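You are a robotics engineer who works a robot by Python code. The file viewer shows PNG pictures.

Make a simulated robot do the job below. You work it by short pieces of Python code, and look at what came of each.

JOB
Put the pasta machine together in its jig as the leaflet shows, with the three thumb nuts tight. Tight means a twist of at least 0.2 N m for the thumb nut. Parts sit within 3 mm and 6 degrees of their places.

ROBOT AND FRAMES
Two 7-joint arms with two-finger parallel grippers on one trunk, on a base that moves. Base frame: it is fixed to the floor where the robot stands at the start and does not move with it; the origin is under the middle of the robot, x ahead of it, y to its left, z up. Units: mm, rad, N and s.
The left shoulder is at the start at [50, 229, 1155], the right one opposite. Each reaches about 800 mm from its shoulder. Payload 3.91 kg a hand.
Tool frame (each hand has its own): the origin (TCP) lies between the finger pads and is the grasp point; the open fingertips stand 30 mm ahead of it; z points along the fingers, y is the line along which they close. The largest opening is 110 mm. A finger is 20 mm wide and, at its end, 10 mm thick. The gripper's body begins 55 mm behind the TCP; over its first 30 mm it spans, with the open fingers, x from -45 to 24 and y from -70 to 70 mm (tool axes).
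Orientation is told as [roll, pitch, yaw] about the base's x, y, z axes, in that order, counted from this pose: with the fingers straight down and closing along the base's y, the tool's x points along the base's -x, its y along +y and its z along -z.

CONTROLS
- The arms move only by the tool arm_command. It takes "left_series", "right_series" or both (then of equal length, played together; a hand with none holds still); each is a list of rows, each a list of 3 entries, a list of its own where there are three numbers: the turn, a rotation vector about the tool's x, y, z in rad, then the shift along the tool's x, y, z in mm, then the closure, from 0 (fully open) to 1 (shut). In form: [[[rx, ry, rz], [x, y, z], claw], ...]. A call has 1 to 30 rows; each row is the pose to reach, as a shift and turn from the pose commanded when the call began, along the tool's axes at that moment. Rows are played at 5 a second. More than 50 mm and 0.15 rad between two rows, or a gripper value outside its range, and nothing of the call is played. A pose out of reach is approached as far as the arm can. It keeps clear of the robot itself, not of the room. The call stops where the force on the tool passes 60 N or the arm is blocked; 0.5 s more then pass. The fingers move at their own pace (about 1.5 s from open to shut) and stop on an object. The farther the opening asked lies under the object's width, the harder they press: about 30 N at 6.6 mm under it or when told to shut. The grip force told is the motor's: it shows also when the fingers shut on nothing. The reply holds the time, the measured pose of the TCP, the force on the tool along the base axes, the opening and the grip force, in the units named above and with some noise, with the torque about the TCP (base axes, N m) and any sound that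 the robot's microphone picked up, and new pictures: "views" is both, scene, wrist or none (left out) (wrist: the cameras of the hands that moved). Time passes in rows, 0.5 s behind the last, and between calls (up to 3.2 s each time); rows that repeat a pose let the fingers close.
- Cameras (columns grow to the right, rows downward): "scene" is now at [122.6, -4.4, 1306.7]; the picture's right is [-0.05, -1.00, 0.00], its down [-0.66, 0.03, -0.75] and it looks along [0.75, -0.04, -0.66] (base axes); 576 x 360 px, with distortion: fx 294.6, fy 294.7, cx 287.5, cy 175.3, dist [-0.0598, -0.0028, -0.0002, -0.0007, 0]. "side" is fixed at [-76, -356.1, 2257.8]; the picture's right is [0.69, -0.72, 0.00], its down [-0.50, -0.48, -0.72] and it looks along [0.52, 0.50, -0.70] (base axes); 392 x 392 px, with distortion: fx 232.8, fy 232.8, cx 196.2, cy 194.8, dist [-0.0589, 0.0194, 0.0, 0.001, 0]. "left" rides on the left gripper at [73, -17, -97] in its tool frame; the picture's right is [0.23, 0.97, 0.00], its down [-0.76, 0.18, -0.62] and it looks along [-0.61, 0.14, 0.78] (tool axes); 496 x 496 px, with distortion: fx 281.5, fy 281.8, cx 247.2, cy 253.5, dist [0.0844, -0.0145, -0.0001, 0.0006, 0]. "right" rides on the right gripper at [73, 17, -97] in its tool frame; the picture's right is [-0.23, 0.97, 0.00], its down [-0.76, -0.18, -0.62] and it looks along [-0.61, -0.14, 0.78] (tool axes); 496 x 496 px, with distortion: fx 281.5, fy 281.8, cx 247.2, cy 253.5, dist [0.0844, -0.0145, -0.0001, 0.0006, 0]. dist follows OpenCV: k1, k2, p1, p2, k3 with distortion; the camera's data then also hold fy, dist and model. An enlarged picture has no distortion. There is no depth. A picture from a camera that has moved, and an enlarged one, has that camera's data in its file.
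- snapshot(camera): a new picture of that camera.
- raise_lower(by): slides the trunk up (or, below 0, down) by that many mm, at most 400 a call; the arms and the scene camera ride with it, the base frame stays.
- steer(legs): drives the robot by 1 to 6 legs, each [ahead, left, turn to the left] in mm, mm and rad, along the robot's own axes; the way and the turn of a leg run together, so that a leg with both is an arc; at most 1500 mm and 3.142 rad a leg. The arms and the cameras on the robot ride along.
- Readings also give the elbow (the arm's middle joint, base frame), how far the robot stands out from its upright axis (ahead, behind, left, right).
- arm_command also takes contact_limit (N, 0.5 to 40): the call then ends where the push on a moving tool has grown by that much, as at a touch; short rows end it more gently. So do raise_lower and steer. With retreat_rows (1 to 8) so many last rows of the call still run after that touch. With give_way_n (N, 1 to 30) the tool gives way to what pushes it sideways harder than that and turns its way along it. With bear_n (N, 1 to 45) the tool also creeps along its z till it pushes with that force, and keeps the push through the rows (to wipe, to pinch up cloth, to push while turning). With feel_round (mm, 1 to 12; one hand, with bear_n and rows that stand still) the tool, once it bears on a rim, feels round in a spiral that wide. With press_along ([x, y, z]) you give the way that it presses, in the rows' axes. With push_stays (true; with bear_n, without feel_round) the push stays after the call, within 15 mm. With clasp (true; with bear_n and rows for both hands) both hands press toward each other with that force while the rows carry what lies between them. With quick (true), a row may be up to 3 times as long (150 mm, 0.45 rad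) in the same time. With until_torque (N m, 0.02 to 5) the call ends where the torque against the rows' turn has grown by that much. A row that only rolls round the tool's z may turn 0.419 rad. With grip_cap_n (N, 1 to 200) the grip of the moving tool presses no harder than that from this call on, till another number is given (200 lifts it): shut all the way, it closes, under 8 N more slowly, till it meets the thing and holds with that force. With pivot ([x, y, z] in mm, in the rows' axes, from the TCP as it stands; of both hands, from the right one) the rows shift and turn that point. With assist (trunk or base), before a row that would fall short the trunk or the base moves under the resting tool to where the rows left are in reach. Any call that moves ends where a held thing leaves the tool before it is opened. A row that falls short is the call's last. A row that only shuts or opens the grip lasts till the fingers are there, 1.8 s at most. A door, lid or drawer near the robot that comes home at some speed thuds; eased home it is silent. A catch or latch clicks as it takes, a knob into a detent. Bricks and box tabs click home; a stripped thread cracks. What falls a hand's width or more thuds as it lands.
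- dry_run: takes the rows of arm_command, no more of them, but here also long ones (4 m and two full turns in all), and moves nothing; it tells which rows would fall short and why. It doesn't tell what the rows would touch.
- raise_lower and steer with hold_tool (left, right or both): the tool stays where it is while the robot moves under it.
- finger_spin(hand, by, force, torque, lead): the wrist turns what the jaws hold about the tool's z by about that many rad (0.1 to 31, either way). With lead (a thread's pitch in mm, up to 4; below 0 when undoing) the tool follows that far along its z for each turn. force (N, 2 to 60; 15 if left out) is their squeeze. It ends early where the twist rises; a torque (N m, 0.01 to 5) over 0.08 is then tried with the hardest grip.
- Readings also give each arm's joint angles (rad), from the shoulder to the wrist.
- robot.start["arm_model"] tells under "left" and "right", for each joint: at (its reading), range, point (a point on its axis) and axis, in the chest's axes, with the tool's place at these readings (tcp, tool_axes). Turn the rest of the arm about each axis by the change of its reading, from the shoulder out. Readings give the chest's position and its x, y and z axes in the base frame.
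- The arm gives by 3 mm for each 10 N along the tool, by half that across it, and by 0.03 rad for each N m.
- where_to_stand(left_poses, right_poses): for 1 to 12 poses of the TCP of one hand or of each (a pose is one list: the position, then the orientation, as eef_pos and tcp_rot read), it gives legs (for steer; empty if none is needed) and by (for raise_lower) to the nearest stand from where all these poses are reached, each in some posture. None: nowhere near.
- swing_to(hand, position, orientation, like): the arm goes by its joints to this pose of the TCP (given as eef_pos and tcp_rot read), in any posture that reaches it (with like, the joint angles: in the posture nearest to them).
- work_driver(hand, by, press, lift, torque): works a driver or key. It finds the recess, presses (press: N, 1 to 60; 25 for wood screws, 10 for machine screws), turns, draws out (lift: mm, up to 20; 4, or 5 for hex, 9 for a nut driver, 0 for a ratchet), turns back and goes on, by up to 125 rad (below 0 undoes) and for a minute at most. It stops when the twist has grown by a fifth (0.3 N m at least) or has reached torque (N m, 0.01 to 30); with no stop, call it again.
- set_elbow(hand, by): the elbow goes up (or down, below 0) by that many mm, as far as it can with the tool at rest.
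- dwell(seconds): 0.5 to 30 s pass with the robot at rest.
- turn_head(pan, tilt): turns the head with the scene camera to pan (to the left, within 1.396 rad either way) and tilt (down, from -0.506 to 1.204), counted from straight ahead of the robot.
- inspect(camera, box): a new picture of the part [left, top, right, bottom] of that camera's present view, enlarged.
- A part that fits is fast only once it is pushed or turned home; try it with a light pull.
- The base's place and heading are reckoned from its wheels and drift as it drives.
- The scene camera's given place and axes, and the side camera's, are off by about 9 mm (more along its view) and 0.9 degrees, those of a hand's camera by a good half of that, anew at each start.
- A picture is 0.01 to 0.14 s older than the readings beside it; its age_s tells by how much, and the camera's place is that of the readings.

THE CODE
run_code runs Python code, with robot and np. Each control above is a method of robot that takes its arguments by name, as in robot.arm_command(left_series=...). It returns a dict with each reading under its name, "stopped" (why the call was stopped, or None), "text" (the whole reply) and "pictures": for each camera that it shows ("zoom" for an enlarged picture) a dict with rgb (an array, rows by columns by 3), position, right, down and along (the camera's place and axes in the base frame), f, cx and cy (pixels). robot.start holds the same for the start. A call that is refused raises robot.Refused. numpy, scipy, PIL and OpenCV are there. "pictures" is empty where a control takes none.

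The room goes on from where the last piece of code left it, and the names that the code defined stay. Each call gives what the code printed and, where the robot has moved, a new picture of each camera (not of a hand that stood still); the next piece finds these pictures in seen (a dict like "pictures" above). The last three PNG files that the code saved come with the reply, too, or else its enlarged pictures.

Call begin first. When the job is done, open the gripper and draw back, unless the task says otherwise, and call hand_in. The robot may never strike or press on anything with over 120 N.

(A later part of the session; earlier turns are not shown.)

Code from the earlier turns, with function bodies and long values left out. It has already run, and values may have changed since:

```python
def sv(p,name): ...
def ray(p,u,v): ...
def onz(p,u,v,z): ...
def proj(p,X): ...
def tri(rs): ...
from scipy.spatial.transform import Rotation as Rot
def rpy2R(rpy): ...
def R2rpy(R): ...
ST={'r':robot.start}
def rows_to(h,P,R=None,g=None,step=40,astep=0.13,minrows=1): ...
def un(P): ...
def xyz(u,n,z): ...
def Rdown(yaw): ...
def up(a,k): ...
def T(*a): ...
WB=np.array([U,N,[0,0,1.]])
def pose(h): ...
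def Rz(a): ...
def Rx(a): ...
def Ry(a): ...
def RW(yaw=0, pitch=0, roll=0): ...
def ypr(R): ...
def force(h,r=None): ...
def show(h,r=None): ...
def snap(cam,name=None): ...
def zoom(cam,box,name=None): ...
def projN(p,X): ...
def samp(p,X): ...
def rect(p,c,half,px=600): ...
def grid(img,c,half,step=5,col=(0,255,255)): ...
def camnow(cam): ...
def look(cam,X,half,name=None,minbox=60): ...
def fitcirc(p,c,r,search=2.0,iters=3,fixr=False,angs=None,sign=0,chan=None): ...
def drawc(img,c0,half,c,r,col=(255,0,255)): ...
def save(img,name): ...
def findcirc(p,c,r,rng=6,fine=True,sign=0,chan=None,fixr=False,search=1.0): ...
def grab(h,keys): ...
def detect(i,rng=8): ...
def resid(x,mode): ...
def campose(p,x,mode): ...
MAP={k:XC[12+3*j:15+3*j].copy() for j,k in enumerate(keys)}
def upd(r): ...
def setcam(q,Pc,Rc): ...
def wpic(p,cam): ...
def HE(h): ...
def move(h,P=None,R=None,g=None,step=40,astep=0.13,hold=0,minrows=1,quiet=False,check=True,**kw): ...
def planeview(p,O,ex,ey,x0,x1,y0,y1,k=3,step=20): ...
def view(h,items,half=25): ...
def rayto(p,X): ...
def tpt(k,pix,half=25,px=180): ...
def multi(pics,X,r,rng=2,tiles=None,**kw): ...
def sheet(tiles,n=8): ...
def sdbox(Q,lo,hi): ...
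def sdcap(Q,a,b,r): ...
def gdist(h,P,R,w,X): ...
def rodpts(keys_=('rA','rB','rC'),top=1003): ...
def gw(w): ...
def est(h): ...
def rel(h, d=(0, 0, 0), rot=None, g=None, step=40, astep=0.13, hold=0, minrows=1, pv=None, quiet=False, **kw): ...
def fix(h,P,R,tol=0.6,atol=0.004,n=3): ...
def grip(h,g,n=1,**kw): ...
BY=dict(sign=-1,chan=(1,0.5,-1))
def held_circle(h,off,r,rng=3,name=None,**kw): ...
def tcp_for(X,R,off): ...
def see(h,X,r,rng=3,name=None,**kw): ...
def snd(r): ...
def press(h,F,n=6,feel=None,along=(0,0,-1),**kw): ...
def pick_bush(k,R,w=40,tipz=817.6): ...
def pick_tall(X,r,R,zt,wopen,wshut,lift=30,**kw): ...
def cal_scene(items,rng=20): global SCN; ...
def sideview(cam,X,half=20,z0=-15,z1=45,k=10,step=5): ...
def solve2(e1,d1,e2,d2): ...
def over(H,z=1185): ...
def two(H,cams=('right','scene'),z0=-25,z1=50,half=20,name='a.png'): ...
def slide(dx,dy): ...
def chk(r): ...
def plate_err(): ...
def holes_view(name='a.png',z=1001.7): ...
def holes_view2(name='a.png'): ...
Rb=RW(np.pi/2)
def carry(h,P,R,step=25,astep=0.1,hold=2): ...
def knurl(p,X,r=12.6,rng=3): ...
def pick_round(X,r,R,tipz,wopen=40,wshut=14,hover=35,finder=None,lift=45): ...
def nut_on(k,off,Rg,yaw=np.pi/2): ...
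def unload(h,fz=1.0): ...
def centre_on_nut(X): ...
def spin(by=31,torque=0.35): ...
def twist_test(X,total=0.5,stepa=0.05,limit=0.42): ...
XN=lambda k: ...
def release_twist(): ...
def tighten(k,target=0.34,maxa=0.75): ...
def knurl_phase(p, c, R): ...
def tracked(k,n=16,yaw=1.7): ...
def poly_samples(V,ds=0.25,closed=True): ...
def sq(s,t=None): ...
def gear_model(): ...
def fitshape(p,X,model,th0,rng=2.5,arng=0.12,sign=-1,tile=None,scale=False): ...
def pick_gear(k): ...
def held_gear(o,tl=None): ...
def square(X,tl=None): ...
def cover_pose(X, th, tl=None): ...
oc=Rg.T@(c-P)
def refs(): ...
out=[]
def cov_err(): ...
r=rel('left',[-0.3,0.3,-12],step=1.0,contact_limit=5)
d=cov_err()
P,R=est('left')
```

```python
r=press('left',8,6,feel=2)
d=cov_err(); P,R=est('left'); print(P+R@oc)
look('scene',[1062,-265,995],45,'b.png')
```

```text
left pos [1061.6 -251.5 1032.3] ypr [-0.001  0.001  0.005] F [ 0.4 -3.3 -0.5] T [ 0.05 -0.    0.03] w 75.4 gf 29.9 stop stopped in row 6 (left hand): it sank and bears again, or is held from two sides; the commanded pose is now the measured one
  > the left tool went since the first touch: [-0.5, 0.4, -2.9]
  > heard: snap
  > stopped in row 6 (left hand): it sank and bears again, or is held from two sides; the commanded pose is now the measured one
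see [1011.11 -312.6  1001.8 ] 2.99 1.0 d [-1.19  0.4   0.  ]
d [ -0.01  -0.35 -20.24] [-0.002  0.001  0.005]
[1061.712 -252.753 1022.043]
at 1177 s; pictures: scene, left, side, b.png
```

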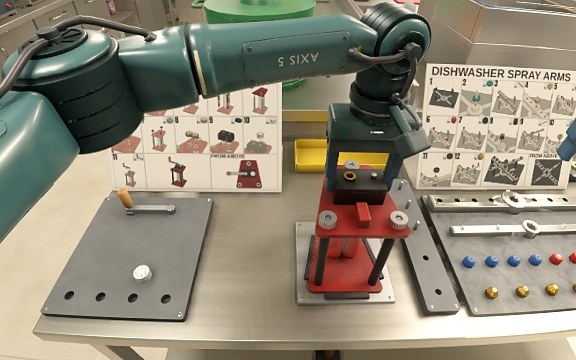

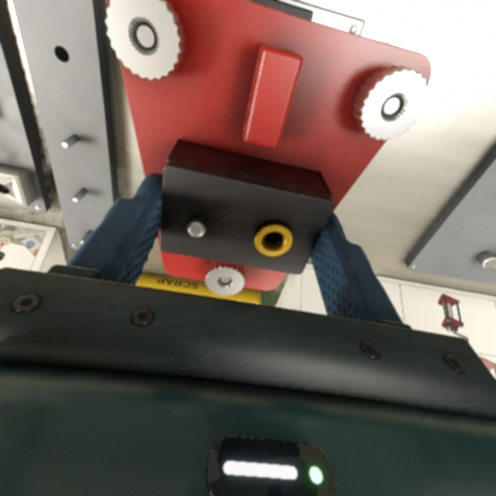

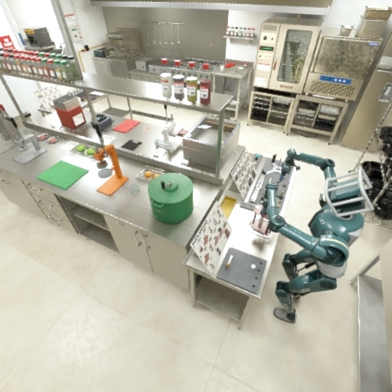

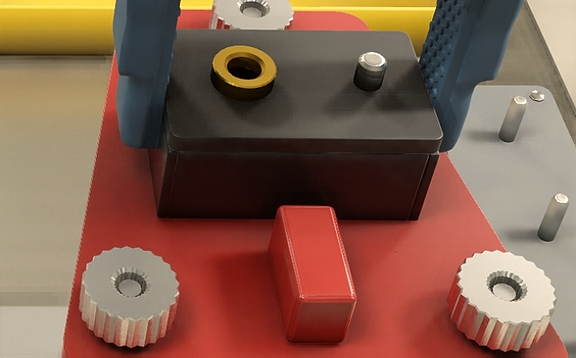

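```python
rel('left',[0,-0.4,0],hold=1)
r=rel('left',[0,0,3],step=0.5,contact_limit=2.5,hold=0); snd(r)
upd(robot.dwell(seconds=0.6)); print(WB@np.array(ST['r']['left_mean force'])); show('left')
r=press('left',10,8)
unload('left',0)
grip('left',gw(92),2)
rel('left',[0,0,60],step=8,contact_limit=5,hold=1)
tl=[]; c,t,cb,cp=cover_pose([1061.8,-252.8,1022.3],0,tl); MAP['cb2']=cb;MAP['pin2']=cp; save(tl[0],'a.png')
```

```text
left pos [1061.6 -251.5 1032.3] ypr [-0.001  0.001  0.005] F [ 0.2 -0.5 -0.9] T [-0.03  0.01  0.01] w 75.4 gf 30.1 stop None
left pos [1061.6 -251.5 1032.3] ypr [0.001 0.001 0.005] F [ 0.4 -0.8 -0.6] T [-0.03  0.01 -0.03] w 75.4 gf 29.9 stop stopped in row 5 (left hand): the force on the tool changed by as much as was asked; the commanded pose now lies on the row's line, as far along as the tool got
  > stopped in row 5 (left hand): the force on the tool changed by as much as was asked; the commanded pose now lies on the row's line, as far along as the tool got
[-0.142 -0.344 -0.07 ]
left pos [1061.6 -251.5 1032.3] ypr [0.001 0.001 0.005] F [-0.2 -1.  -0.3] T [ 0.05 -0.   -0.03] w 75.4 gf 29.6 stop None
left pos [1061.6 -251.5 1032.2] ypr [0.001 0.001 0.003] F [-0.  -0.7 10.5] T [-0.05  0.04 -0.01] w 75.4 gf 30.2 stop None
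mean F [-0.4  0.1  9.8]
left pos [1061.6 -251.5 1032.2] ypr [0.001 0.001 0.003] F [ 0.6 -0.2  4.1] T [-0.05  0.02 -0.04] w 75.4 gf 30.2 stop None
left pos [1060.9 -252.4 1030.2] ypr [-0.001  0.001  0.003] F [0.2 0.1 0.2] T [ 0.01  0.01 -0.03] w 91.9 gf 0.1 stop None
left pos [1061.6 -251.9 1090.6] ypr [0.001 0.001 0.003] F [ 0.  -0.2 -0.4] T [0.   0.01 0.01] w 91.9 gf 0.1 stop None
bush [1046.58 -252.51 1027.3 ] 9.09 1.0 pin [1082.91 -253.1  1031.3 ] 3.98 0.8 outline [1061.99 -252.78 1022.3 ] 0.0015 bush-pin angle -0.0164
at 1186 s; pictures: scene, left, side, a.png
```

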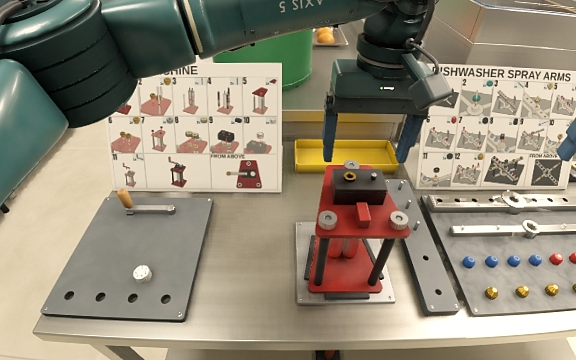

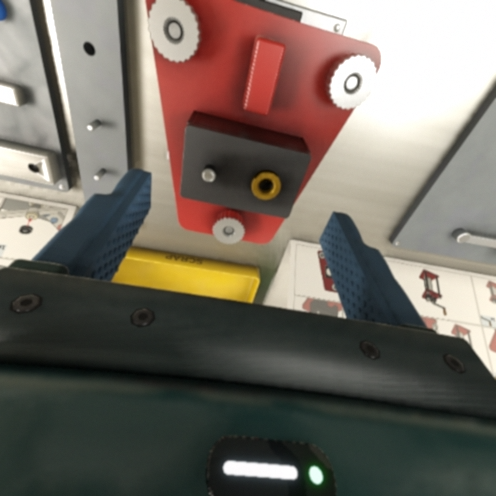

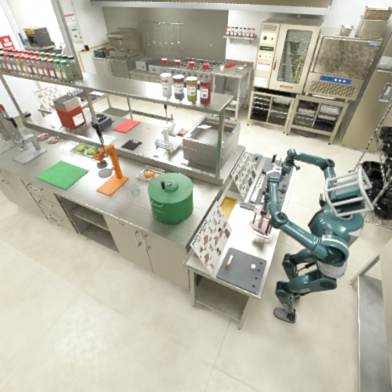

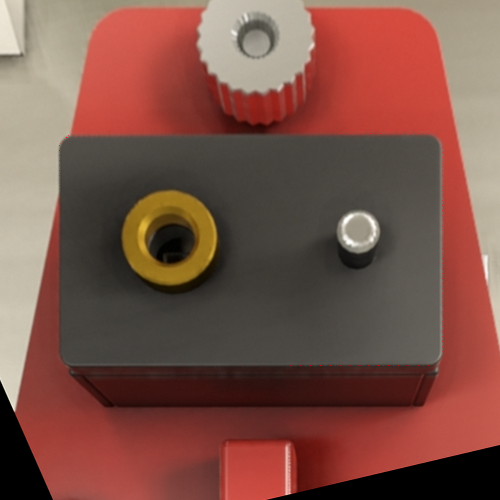

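```python
move('left',[800,-300,1100],Rb)
def dfind(p,X): return findcirc(p,np.array(X,float),13.6,3,fine=False,sign=-1,chan=(1,1,1))
od,Rg=pick_round(np.array([688.4,-306.8,833.8]),13.8,Rb,821.0,wopen=44,wshut=16,finder=dfind)
chk(rel('left',[0,0,1115-pose('left')[0][2]],step=25))
Rt=Rz(np.pi/2-ypr(Rg)[0])@Rg; PN=np.array([1083,-252.8,1032.3])
carry('left',[PN[0],PN[1],1115],Rt)
P,R=est('left'); chk(rel('left',np.array([PN[0]-14,PN[1],1062])-(P+Rt@od),Rot.from_matrix(Rt@R.T).as_rotvec(),step=8,hold=2))
P,R=est('left'); X=P+R@od; print('dial',X,ypr(R))
save(np.hstack([grid(rect(look('left',X,22),X,18,600),X,18,5,(255,0,0)),grid(rect(look('left',PN,14),PN,9,600),PN,9,2)]),'b.png')
```

```text
left pos [ 800.2 -299.6 1100.4] ypr [1.572 0.001 0.002] F [0.9 0.1 0.3] T [-0.02  0.04  0.01] w 91.9 gf 0.0 stop None
left pos [ 688.4 -305.8  983. ] ypr [1.572 0.001 0.002] F [ 0.3 -0.6 -0.1] T [0.01 0.03 0.  ] w 43.7 gf 0.0 stop None
left pos [ 689.5 -307.1  883.9] ypr [ 1.562  0.002 -0.004] F [ 0.1 -0.3  0.4] T [0.04 0.02 0.05] w 43.7 gf 0.0 stop None
seen [ 688.7 -305.8  833.8]
left pos [ 686.9 -305.5  850.9] ypr [ 1.575 -0.001  0.   ] F [ 0.6  0.7 -0.1] T [0. 0. 0.] w 43.7 gf 0.0 stop None
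rel [  0.46   0.68 -17.36] [ 1.575 -0.002  0.   ]
left pos [ 687.5 -305.8  850.9] ypr [ 1.575 -0.003  0.   ] F [ 0.4 -0.5  0.3] T [-0.02  0.01 -0.03] w 26.7 gf 29.6 stop None
off [-0.56 -0.53 17.05] [ 1.575 -0.003  0.001]
left pos [ 688.1 -303.9  863.7] ypr [ 1.575 -0.003  0.   ] F [ 0.4 -0.1 -0.1] T [0.   0.01 0.02] w 26.7 gf 30.1 stop None
left pos [ 687.6 -302.9  895.8] ypr [ 1.575 -0.003  0.   ] F [ 1.   0.5 -0.3] T [ 0.03  0.   -0.01] w 26.7 gf 29.9 stop None
held [-0.46 -0.53 17.05]
left pos [ 687.4 -302.7 1116.1] ypr [ 1.575 -0.003  0.   ] F [ 0.4 -0.4  0.7] T [-0.02 -0.02  0.02] w 26.7 gf 30.1 stop None
left pos [1083.4 -255.3 1113.2] ypr [ 1.575 -0.003 -0.002] F [ 0.4  0.6 -0.6] T [-0.01 -0.02  0.  ] w 26.7 gf 29.9 stop None
left pos [1070.4 -254.6 1079. ] ypr [ 1.565 -0.002  0.   ] F [ 0.6 -0.2 -0.6] T [-0.   -0.01  0.03] w 26.7 gf 30.3 stop None
dial [1069.649 -254.244 1062.258] [ 1.565 -0.002  0.   ]
at 1207 s; pictures: scene, left, side, a.png, b.png
```

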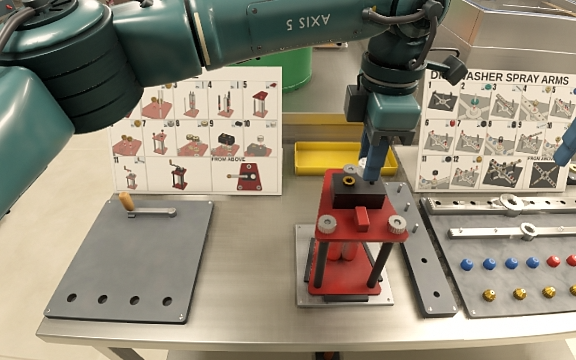

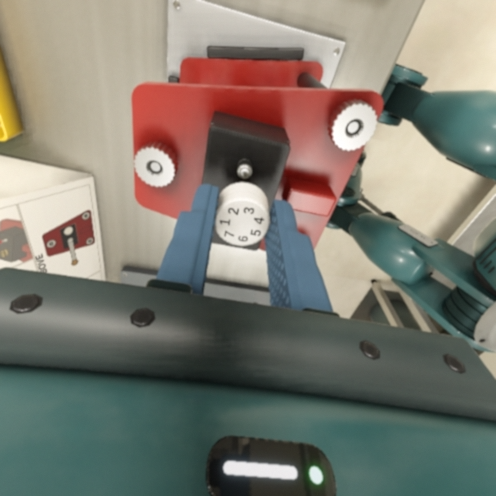

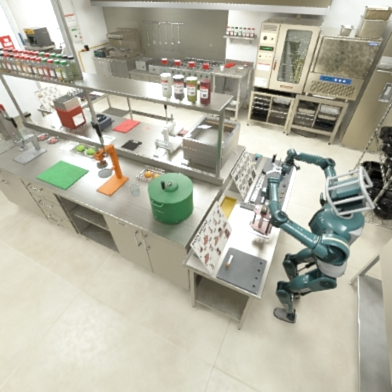

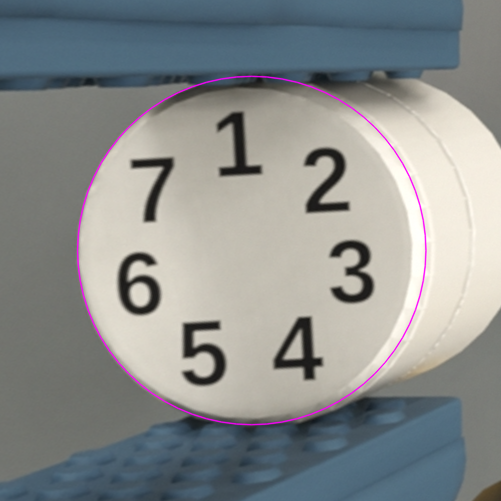

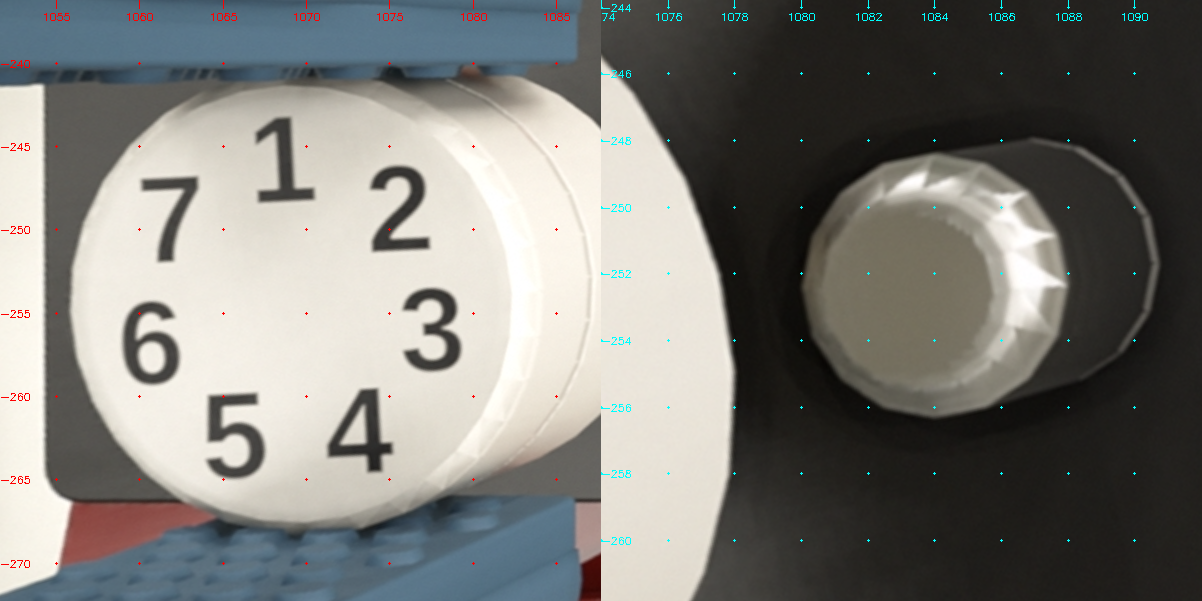

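```python
P,R=est('left')
chk(rel('left',[14.0,1.9,-5],[0,0,-0.04],step=4,hold=2))
r=rel('left',[0,0,-20],step=1.0,contact_limit=4); snd(r)
P,R=est('left'); print('dial top',P+R@od)
look('scene',[1080,-255,1030],35,'b.png')
```

```text
left pos [1083.8 -251.5 1073.9] ypr [ 1.528 -0.005  0.004] F [-1.   0.4  0.1] T [-0.02  0.01  0.  ] w 26.7 gf 30.2 stop None
left pos [1084.8 -251.9 1063. ] ypr [ 1.528 -0.003  0.004] F [-0.7  0.   0.3] T [0.02 0.01 0.01] w 26.7 gf 29.6 stop stopped in row 14 (left hand): the force on the tool changed by as much as was asked; the commanded pose now lies on the row's line, as far along as the tool got
  > stopped in row 14 (left hand): the force on the tool changed by as much as was asked; the commanded pose now lies on the row's line, as far along as the tool got
dial top [1083.853 -251.735 1046.693]
at 1211 s; pictures: scene, left, side, b.png
```

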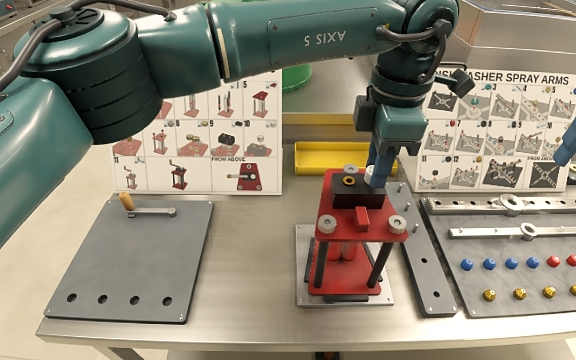

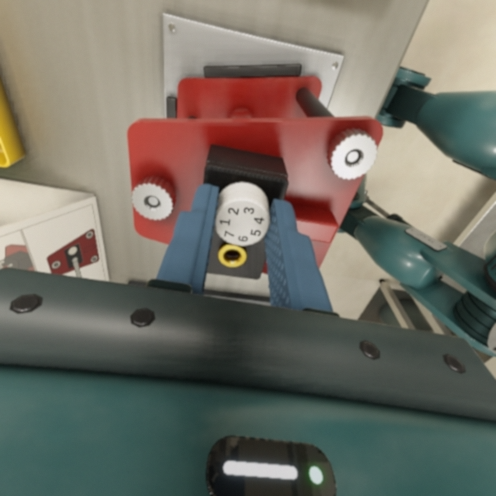

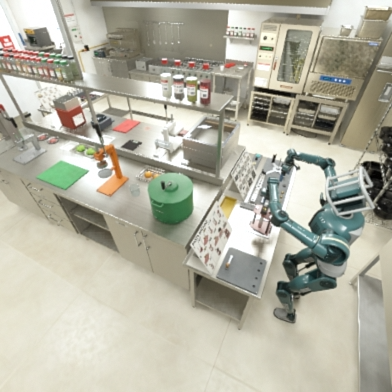

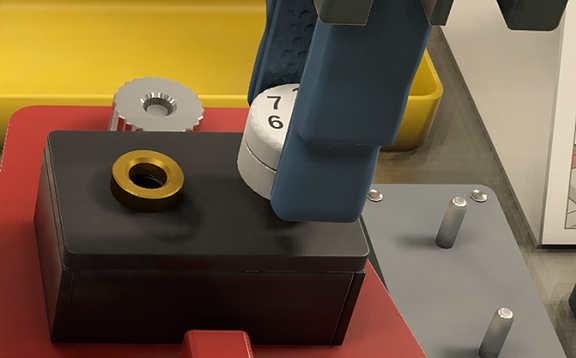

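```python
cb=see('left',[1047,-252.7,1027.3],9,search=0.6,**BY); P,R=est('left'); print('pin-dial',(cb+[36,0,0]-(P+R@od)).round(2))
r=press('left',12,10)
P,R=est('left'); print('dial top',P+R@od)
look('scene',[1080,-255,1030],35,'b.png')
```

```text
see [1046.46 -252.08 1027.3 ] 8.71 0.76 d [-0.54  0.62  0.  ]
pin-dial [ -1.39  -0.34 -19.39]
left pos [1083.9 -252.2 1056.1] ypr [ 1.528 -0.003  0.002] F [-3.4 -1.8 12.6] T [-0.08  0.12  0.01] w 26.7 gf 30.0 stop None
  > heard: snap
dial top [1083.208 -251.936 1039.409]
at 1214 s; pictures: scene, left, side, b.png
```

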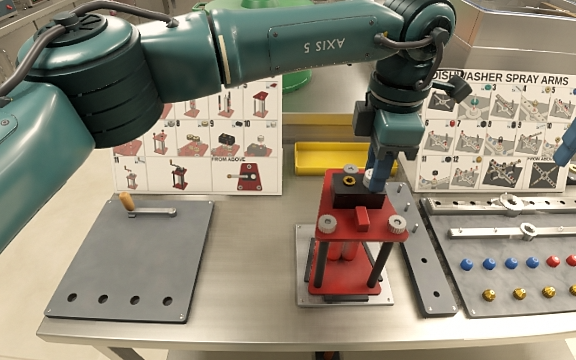

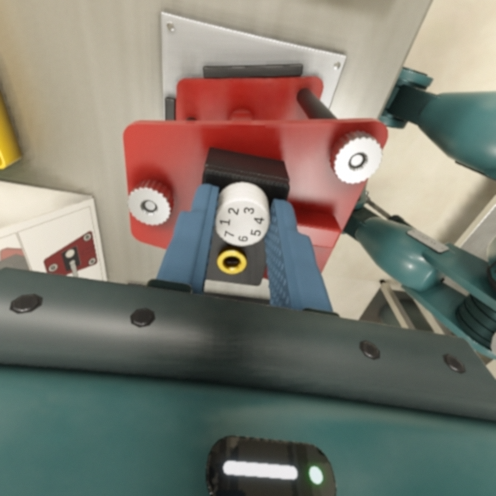

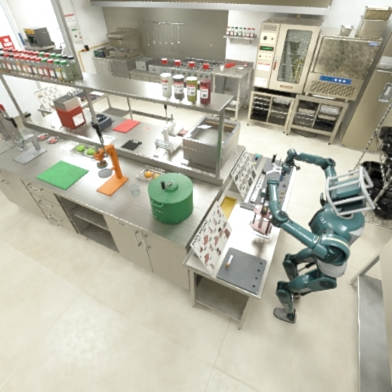

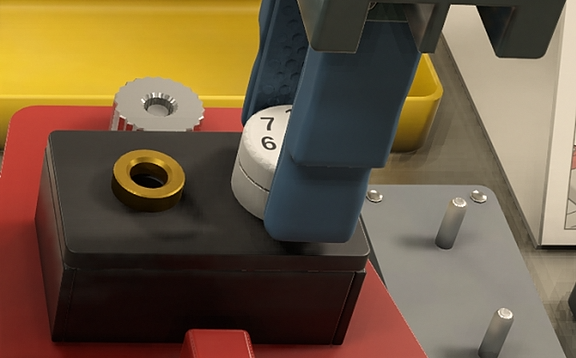

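```python
unload('left',0); unload('left',0)
r=rel('left',[0,0,3],step=0.5,contact_limit=2.5); snd(r)
r=press('left',6,5); unload('left',0)
grip('left',gw(40),2)
rel('left',[0,0,60],step=8,contact_limit=5,hold=1)
look('scene',[1062,-255,1025],45,'c.png')
HB=np.array([695.3,-148,833.])
move('left',[760,-240,1100],Rb)
move('left',[HB[0],HB[1],960],Rb,g=gw(36))
move('left',[HB[0]-25,HB[1],930],Rb,hold=2)
X=np.array([650,-148,832.]); save(grid(rect(look('left',X,70),X,65,1040),X,65,10)[320:720],'a.png')
p=look('scene',X+[0,0,15],70); save(planeview(p,[650,-148,816],[1,0,0],[0,0,-1],-70,65,-85,20,k=8,step=10),'b.png')
```

```text
mean F [-3.2 -2.  12.9]
left pos [1084.3 -251.9 1056. ] ypr [ 1.528 -0.005  0.002] F [-1.2 -0.3  2.2] T [0.   0.01 0.02] w 26.7 gf 30.1 stop None
mean F [-0.2 -0.3  2.7]
left pos [1084.3 -251.9 1056.1] ypr [ 1.528 -0.005  0.004] F [-0.1  0.6  0.5] T [ 0.01 -0.03 -0.04] w 26.7 gf 30.0 stop None
left pos [1084.1 -251.5 1058.1] ypr [ 1.528 -0.005  0.004] F [ 0.4 -0.6 -0.2] T [ 0.03 -0.03  0.  ] w 26.7 gf 30.1 stop None
left pos [1084.4 -252.3 1056.2] ypr [ 1.528 -0.005  0.002] F [-1.1  0.2  6.4] T [ 0.    0.01 -0.02] w 26.7 gf 29.8 stop None
mean F [-0.2 -0.2  6.1]
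left pos [1084.4 -252.3 1056.2] ypr [ 1.528 -0.005  0.002] F [-0.1  0.9  3.9] T [ 0.02  0.   -0.02] w 26.7 gf 30.3 stop None
left pos [1084.4 -252.3 1056.3] ypr [ 1.528 -0.005  0.004] F [-0.2  0.4  0.8] T [-0.01 -0.04 -0.02] w 40.0 gf 0.1 stop None
left pos [1082.8 -251.3 1116.5] ypr [ 1.528 -0.005  0.004] F [-0.  -0.4 -0.6] T [0.03 0.02 0.01] w 40.0 gf 0.1 stop None
left pos [ 761.  -240.6 1098.7] ypr [1.568 0.    0.001] F [ 0.2 -0.7 -0.1] T [-0.02  0.05 -0.01] w 40.0 gf 0.1 stop None
left pos [ 694.5 -147.7  961.6] ypr [1.568 0.    0.003] F [-0.5 -0.6  0.2] T [ 0.01 -0.02  0.02] w 35.9 gf 0.0 stop None
left pos [ 672.3 -147.8  930.6] ypr [ 1.578  0.    -0.007] F [ 1.1 -0.6  0.4] T [ 0.01 -0.    0.01] w 35.9 gf 0.1 stop None
at 1229 s; pictures: scene, left, side, c.png, a.png, b.png
```

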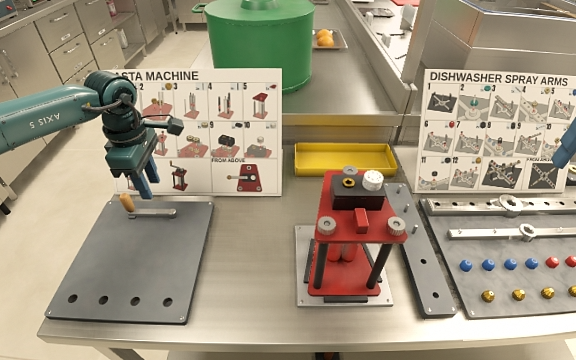

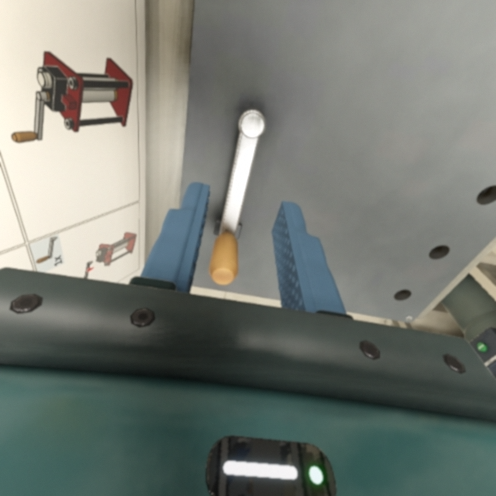

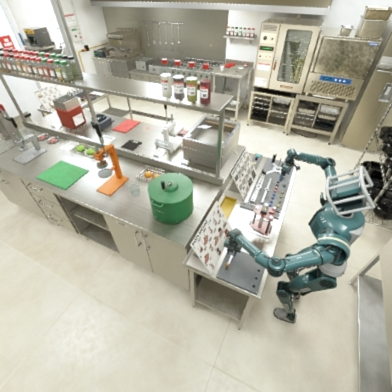

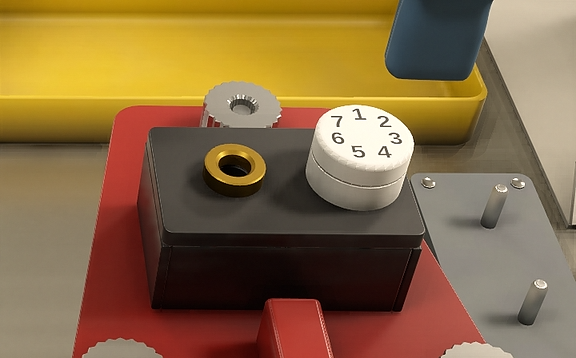

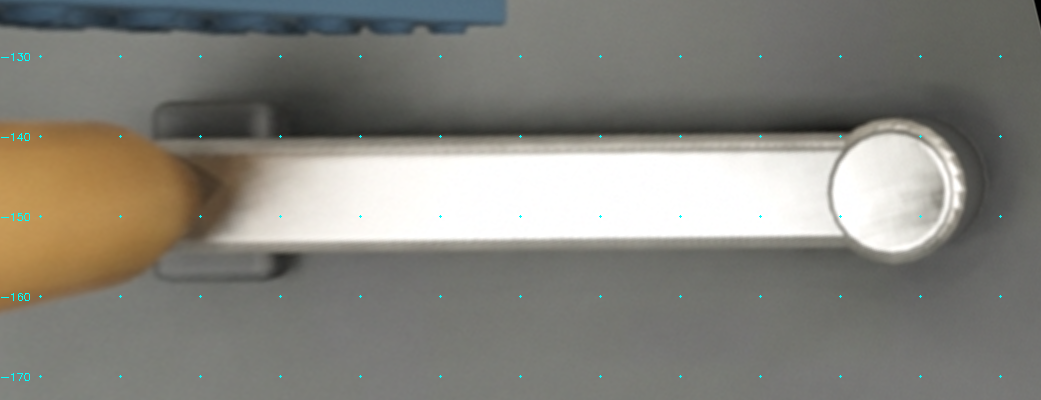

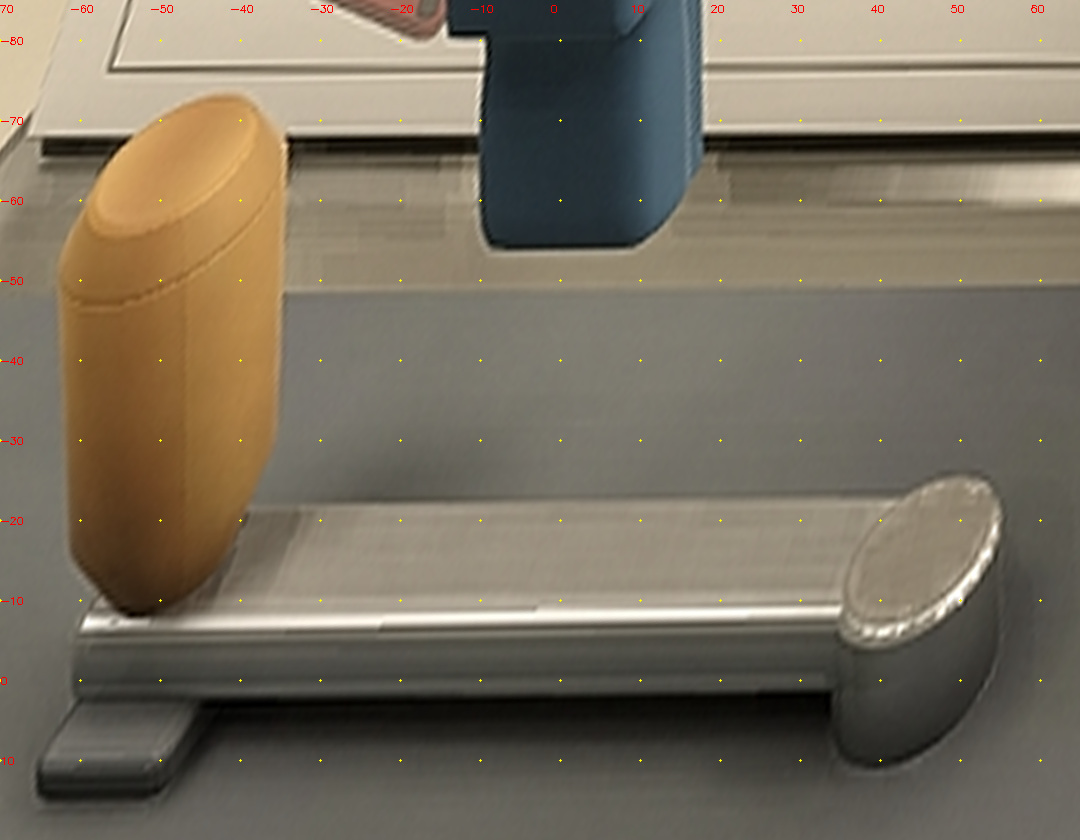

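```python
move('left',[760,-240,1100],Rb,g=gw(42))
DX=np.array([1083,-252.7,1040.0])
move('left',[DX[0],DX[1],1100],Rb,hold=2)
c=dfind(look('left',DX,24),DX); P,R=est('left')
chk(rel('left',[c[0]-P[0],c[1]-P[1],0],Rot.from_matrix(Rb@R.T).as_rotvec(),hold=1,quiet=True))
chk(rel('left',[0,0,1056.5-P[2]],step=5,contact_limit=4,hold=1))
c=dfind(look('left',DX,24),DX); P,R=est('left'); print(c-P)
if np.linalg.norm((c-P)[:2])>0.7: rel('left',[*(c-P)[:2],0],hold=1,quiet=True)
grip('left',gw(16),3)
tl=[]
def st():
    upd(robot.dwell(seconds=0.6)); print('z',pose('left')[0][2],'meanF',(WB@np.array(ST['r']['left_mean force'])).round(1),ST['r']['left_joint angles']); tl.append(look('scene',[1075,-258,1030],22)['rgb'])
st()
for i in range(5):
    r=rel('left',[0,0,0.8],hold=1,quiet=True); snd(r); st()
    if (WB@np.array(ST['r']['left_mean force']))[2]<-3: break
save(sheet(tl,3),'a.png')
```

```text
left pos [ 757.4 -240.  1099.5] ypr [ 1.567  0.001 -0.001] F [ 0.4  0.6 -0.1] T [-0.   -0.01 -0.04] w 42.1 gf 0.1 stop None
left pos [1083.2 -251.3 1098. ] ypr [1.57  0.001 0.003] F [-0.5 -0.5 -0.8] T [-0.    0.02  0.  ] w 42.1 gf 0.1 stop None
left pos [1083.9 -251.4 1055.8] ypr [1.57  0.001 0.003] F [-0.1  0.  -0.2] T [-0.01 -0.03  0.02] w 42.1 gf 0.2 stop None
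[ -0.455   0.717 -16.4  ]
left pos [1084.2 -250.6 1055.9] ypr [1.57  0.    0.005] F [-0.3 -1.6  1.6] T [-0.12 -0.03 -0.01] w 27.2 gf 29.2 stop None
z 1055.9 meanF [ 0.1 -1.8  0.2] [1.688, -0.19, -1.555, 1.073, -1.461, 1.623, -0.302]
z 1057.0 meanF [ 0.  -0.9  0. ] [1.691, -0.19, -1.555, 1.077, -1.461, 1.625, -0.298]
z 1057.1 meanF [ 0.1 -0.3  0.1] [1.691, -0.19, -1.555, 1.077, -1.461, 1.625, -0.298]
z 1059.2 meanF [-0.3 -0.4 -0.9] [1.693, -0.19, -1.553, 1.075, -1.459, 1.627, -0.298]
z 1059.6 meanF [-0.1  0.2 -0.1] [1.695, -0.19, -1.552, 1.075, -1.459, 1.627, -0.298]
z 1060.2 meanF [ 0.1 -0.1 -0.4] [1.696, -0.187, -1.552, 1.079, -1.459, 1.628, -0.298]
at 1244 s; pictures: scene, left, side, a.png
```

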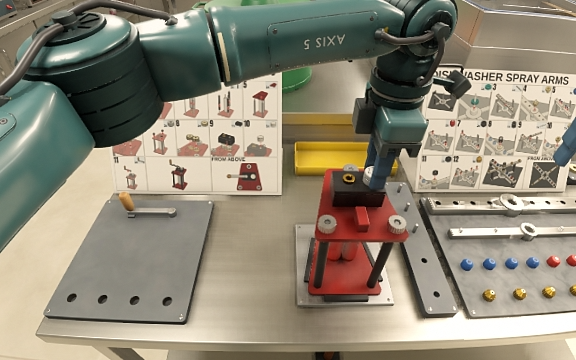

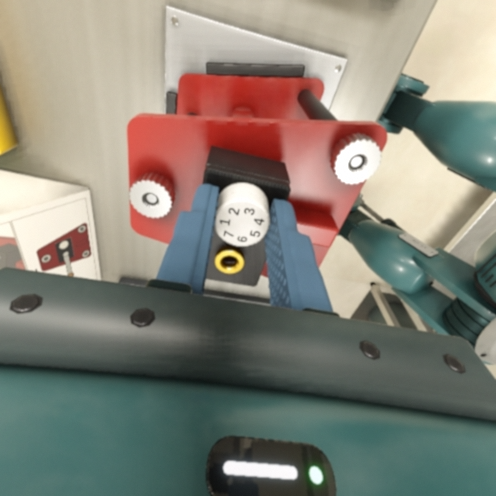

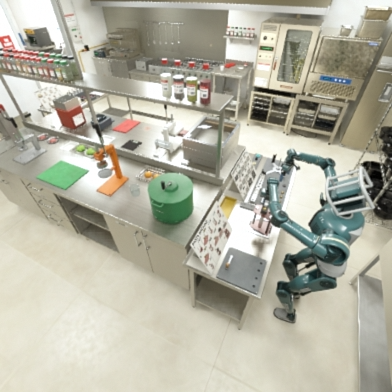

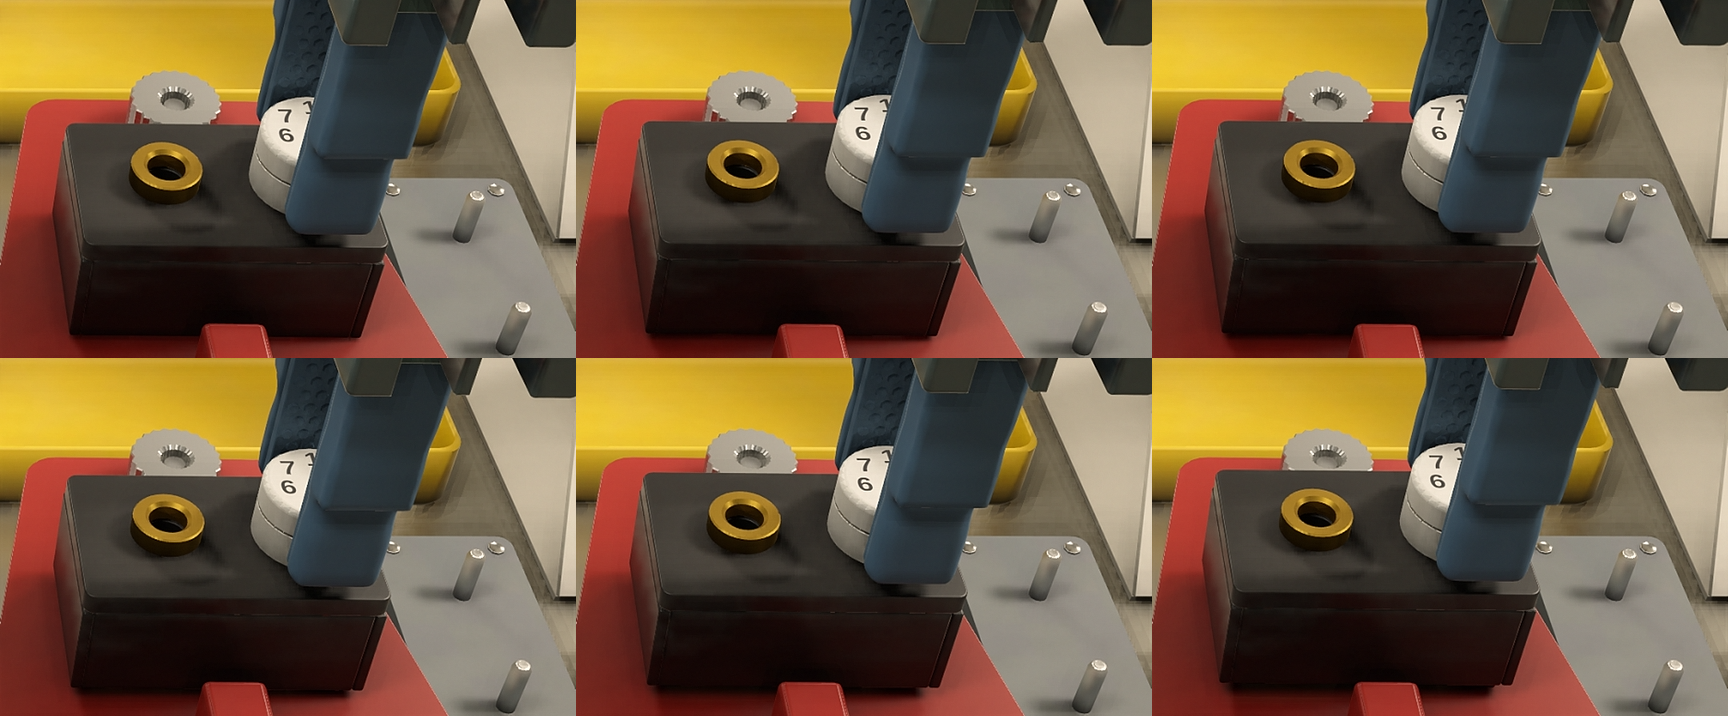

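```python
r=rel('left',[0,0,-7],step=0.7,contact_limit=4); snd(r); tl=[]; st()
r=press('left',12,10); st()
save(sheet(tl,2),'a.png')
```

```text
left pos [1084.4 -252.  1058.9] ypr [1.57  0.    0.003] F [0.1 0.5 1.2] T [-0.03 -0.    0.  ] w 27.2 gf 30.0 stop stopped in row 6 (left hand): the force on the tool changed by as much as was asked; the commanded pose now lies on the row's line, as far along as the tool got
  > stopped in row 6 (left hand): the force on the tool changed by as much as was asked; the commanded pose now lies on the row's line, as far along as the tool got
z 1058.9 meanF [-0.  -0.2  0.6] [1.693, -0.19, -1.553, 1.075, -1.459, 1.627, -0.3]
left pos [1082.7 -250.8 1057.8] ypr [1.57  0.    0.005] F [-1.4  1.  12.3] T [-0.17  0.03 -0.06] w 27.1 gf 30.1 stop None
z 1057.8 meanF [-2.1  0.5 12.2] [1.689, -0.19, -1.553, 1.068, -1.461, 1.627, -0.305]
at 1249 s; pictures: scene, side, a.png
```

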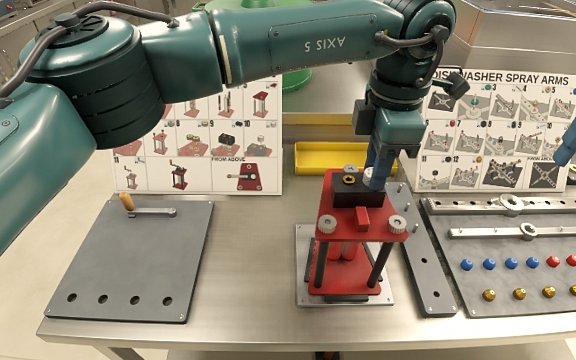

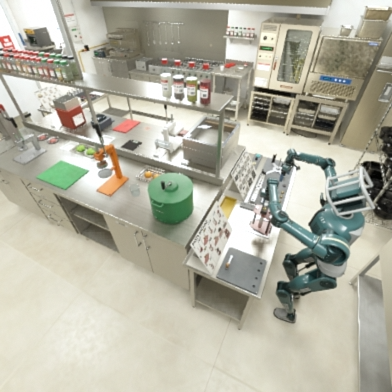

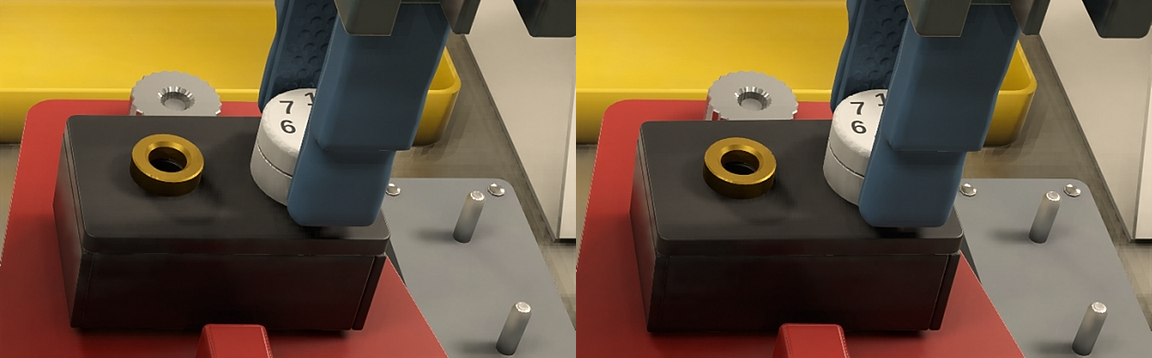

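```python
unload('left',0); unload('left',0)
rel('left',[0,0,2],hold=2); tl=[]; st()
P,R=est('left'); DXn=np.array([1083,-252.7,P[2]-16.4]); cd=dfind(look('left',DXn,24),DXn)
cb=see('left',[1047,-252.7,DXn[2]-12.7],9,search=0.6,**BY)
rb=see('left',[*MAP['rB'][:2],1001.8],3,search=0.5); rc=see('left',[*MAP['rC'][:2],1001.8],3,search=0.5)
print('dial',cd,'bush',cb,'B',rb,'C',rc,ypr(R))
X=np.array([1062,-252.7,DXn[2]-17.7]); save(grid(rect(look('left',X,60),X,45,900),X,45,10),'b.png'); save(tl[0],'a.png')
```

```text
mean F [-2.  1. 12.]
left pos [1082.6 -251.  1057.9] ypr [1.57  0.    0.003] F [-0.8 -0.4  4.3] T [-0.04 -0.02 -0.04] w 27.1 gf 29.7 stop None
mean F [-0.7  0.6  4.1]
left pos [1082.6 -251.  1057.9] ypr [1.57  0.    0.003] F [0.4 0.9 2.2] T [-0.04 -0.05 -0.01] w 27.1 gf 30.1 stop None
left pos [1082.5 -251.2 1060.1] ypr [1.57  0.001 0.003] F [-1.3  0.2 -0.3] T [ 0.02  0.01 -0.02] w 27.1 gf 30.0 stop None
z 1060.2 meanF [-0.6 -0.4 -0.8] [1.695, -0.188, -1.553, 1.075, -1.459, 1.627, -0.3]
see [1046.34 -251.21 1030.99] 8.88 0.81 d [-0.66  1.49  0.  ]
see [1111.19 -312.52 1001.8 ] 3.01 1.0 d [-0.81 -0.82  0.  ]
see [1060.76 -198.07 1001.8 ] 3.01 1.0 d [-0.04  1.03  0.  ]
dial [1082.1   -251.1   1043.689] bush [1046.339 -251.214 1030.989] B [1111.186 -312.518 1001.8  ] C [1060.761 -198.066 1001.8  ] [1.571 0.003 0.003]
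at 1253 s; pictures: scene, side, b.png, a.png
```

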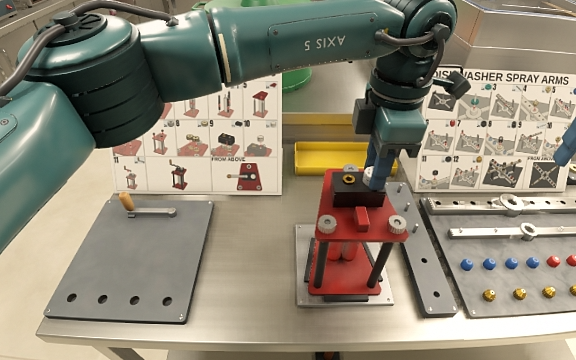

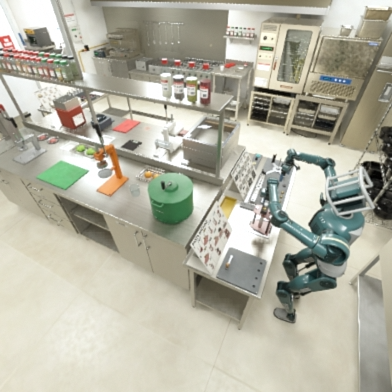

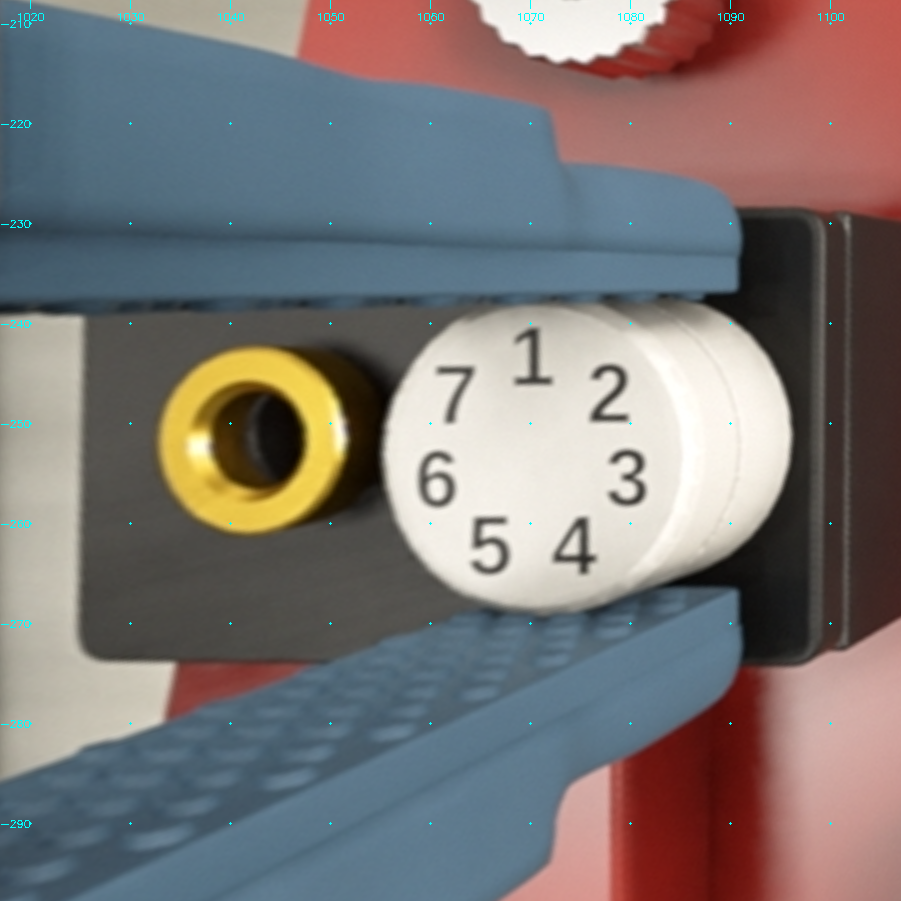

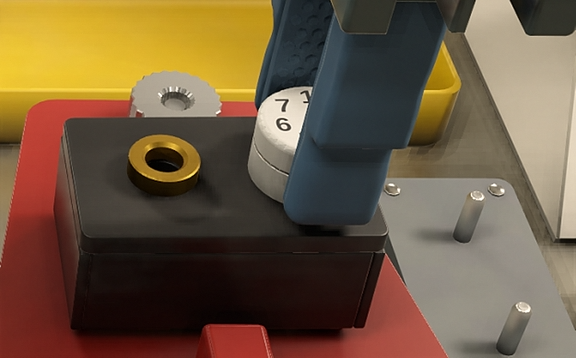

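```python
rel('left',[0.6,-1.4,0],hold=2)
r=rel('left',[0,0,-8],step=0.7,contact_limit=4); snd(r); tl=[]; st()
if pose('left')[0][2]>1057.3:
    r=press('left',10,6,feel=2); st()
r=press('left',12,8); st()
save(sheet(tl,3),'a.png')
```

```text
left pos [1083.2 -251.7 1059.4] ypr [ 1.57   0.006 -0.001] F [-1.4  2.  -2.2] T [0.1  0.05 0.  ] w 27.1 gf 30.0 stop None
left pos [1085.  -250.9 1057.1] ypr [ 1.566  0.001 -0.004] F [0.1 0.3 0.7] T [0.03 0.03 0.04] w 27.1 gf 30.0 stop stopped in row 9 (left hand): the force on the tool changed by as much as was asked; the commanded pose now lies on the row's line, as far along as the tool got
  > stopped in row 9 (left hand): the force on the tool changed by as much as was asked; the commanded pose now lies on the row's line, as far along as the tool got
z 1057.1 meanF [0.3 0.2 0. ] [1.689, -0.185, -1.557, 1.089, -1.466, 1.618, -0.291]
left pos [1084.1 -253.7 1056.5] ypr [ 1.567  0.    -0.008] F [-1.3 -1.1 11.9] T [0.03 0.1  0.01] w 26.7 gf 29.7 stop None
z 1056.5 meanF [-1.4 -1.8 11.7] [1.688, -0.185, -1.559, 1.091, -1.47, 1.614, -0.291]
at 1259 s; pictures: scene, left, side, a.png
```

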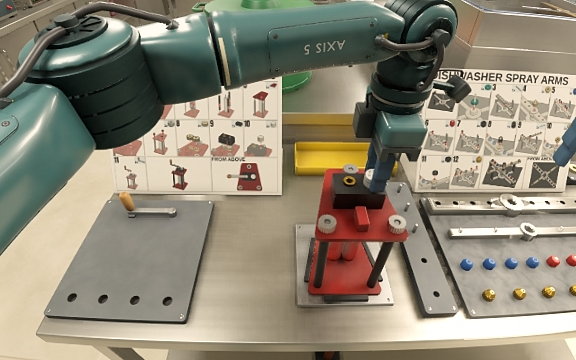

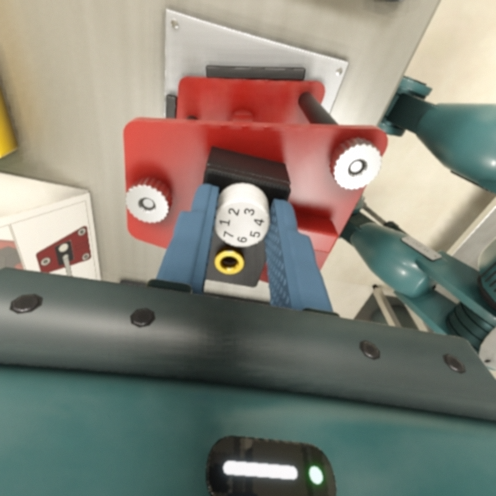

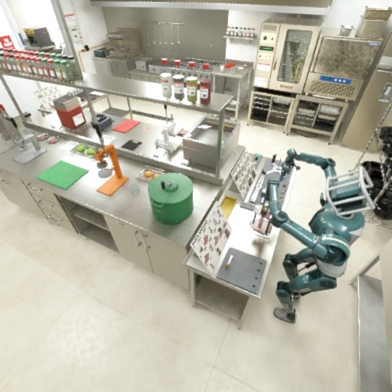

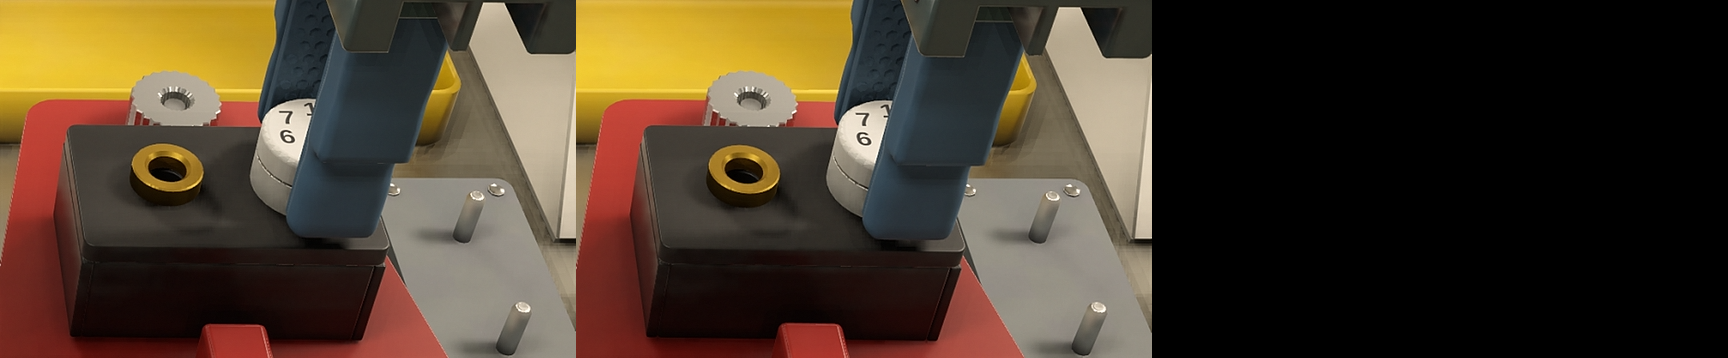

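```python
unload('left',0); unload('left',0); tl=[]; st()
for i in range(5):
    r=rel('left',[0,0,0.5],hold=1,quiet=True); snd(r); st()
    if (WB@np.array(ST['r']['left_mean force']))[2]<-1.8: break
save(sheet(tl,3),'a.png')
```

```text
mean F [-1.2 -1.9 11.6]
left pos [1084.2 -253.6 1056.6] ypr [ 1.567  0.    -0.006] F [ 0.5 -0.4  3.6] T [ 0.09  0.05 -0.03] w 26.7 gf 29.8 stop None
mean F [-0.6 -0.2  4. ]
left pos [1084.2 -253.5 1056.6] ypr [ 1.567  0.    -0.006] F [0.8 0.2 2.6] T [ 0.07 -0.   -0.02] w 26.7 gf 30.1 stop None
z 1056.6 meanF [0.2 0.2 2.4] [1.689, -0.185, -1.557, 1.094, -1.468, 1.614, -0.288]
z 1056.6 meanF [0.2 0.3 0.5] [1.689, -0.185, -1.557, 1.093, -1.466, 1.616, -0.29]
z 1056.6 meanF [-0.6  0.  -0.4] [1.689, -0.185, -1.557, 1.093, -1.466, 1.616, -0.29]
z 1056.6 meanF [-0.1  0.1 -0.1] [1.689, -0.185, -1.557, 1.093, -1.466, 1.616, -0.29]
z 1056.5 meanF [ 0.1 -0.1 -0.6] [1.691, -0.185, -1.555, 1.091, -1.464, 1.618, -0.29]
z 1056.5 meanF [-0.2  0.2 -0.8] [1.691, -0.185, -1.555, 1.091, -1.464, 1.618, -0.29]
at 1268 s; pictures: scene, side, a.png
```

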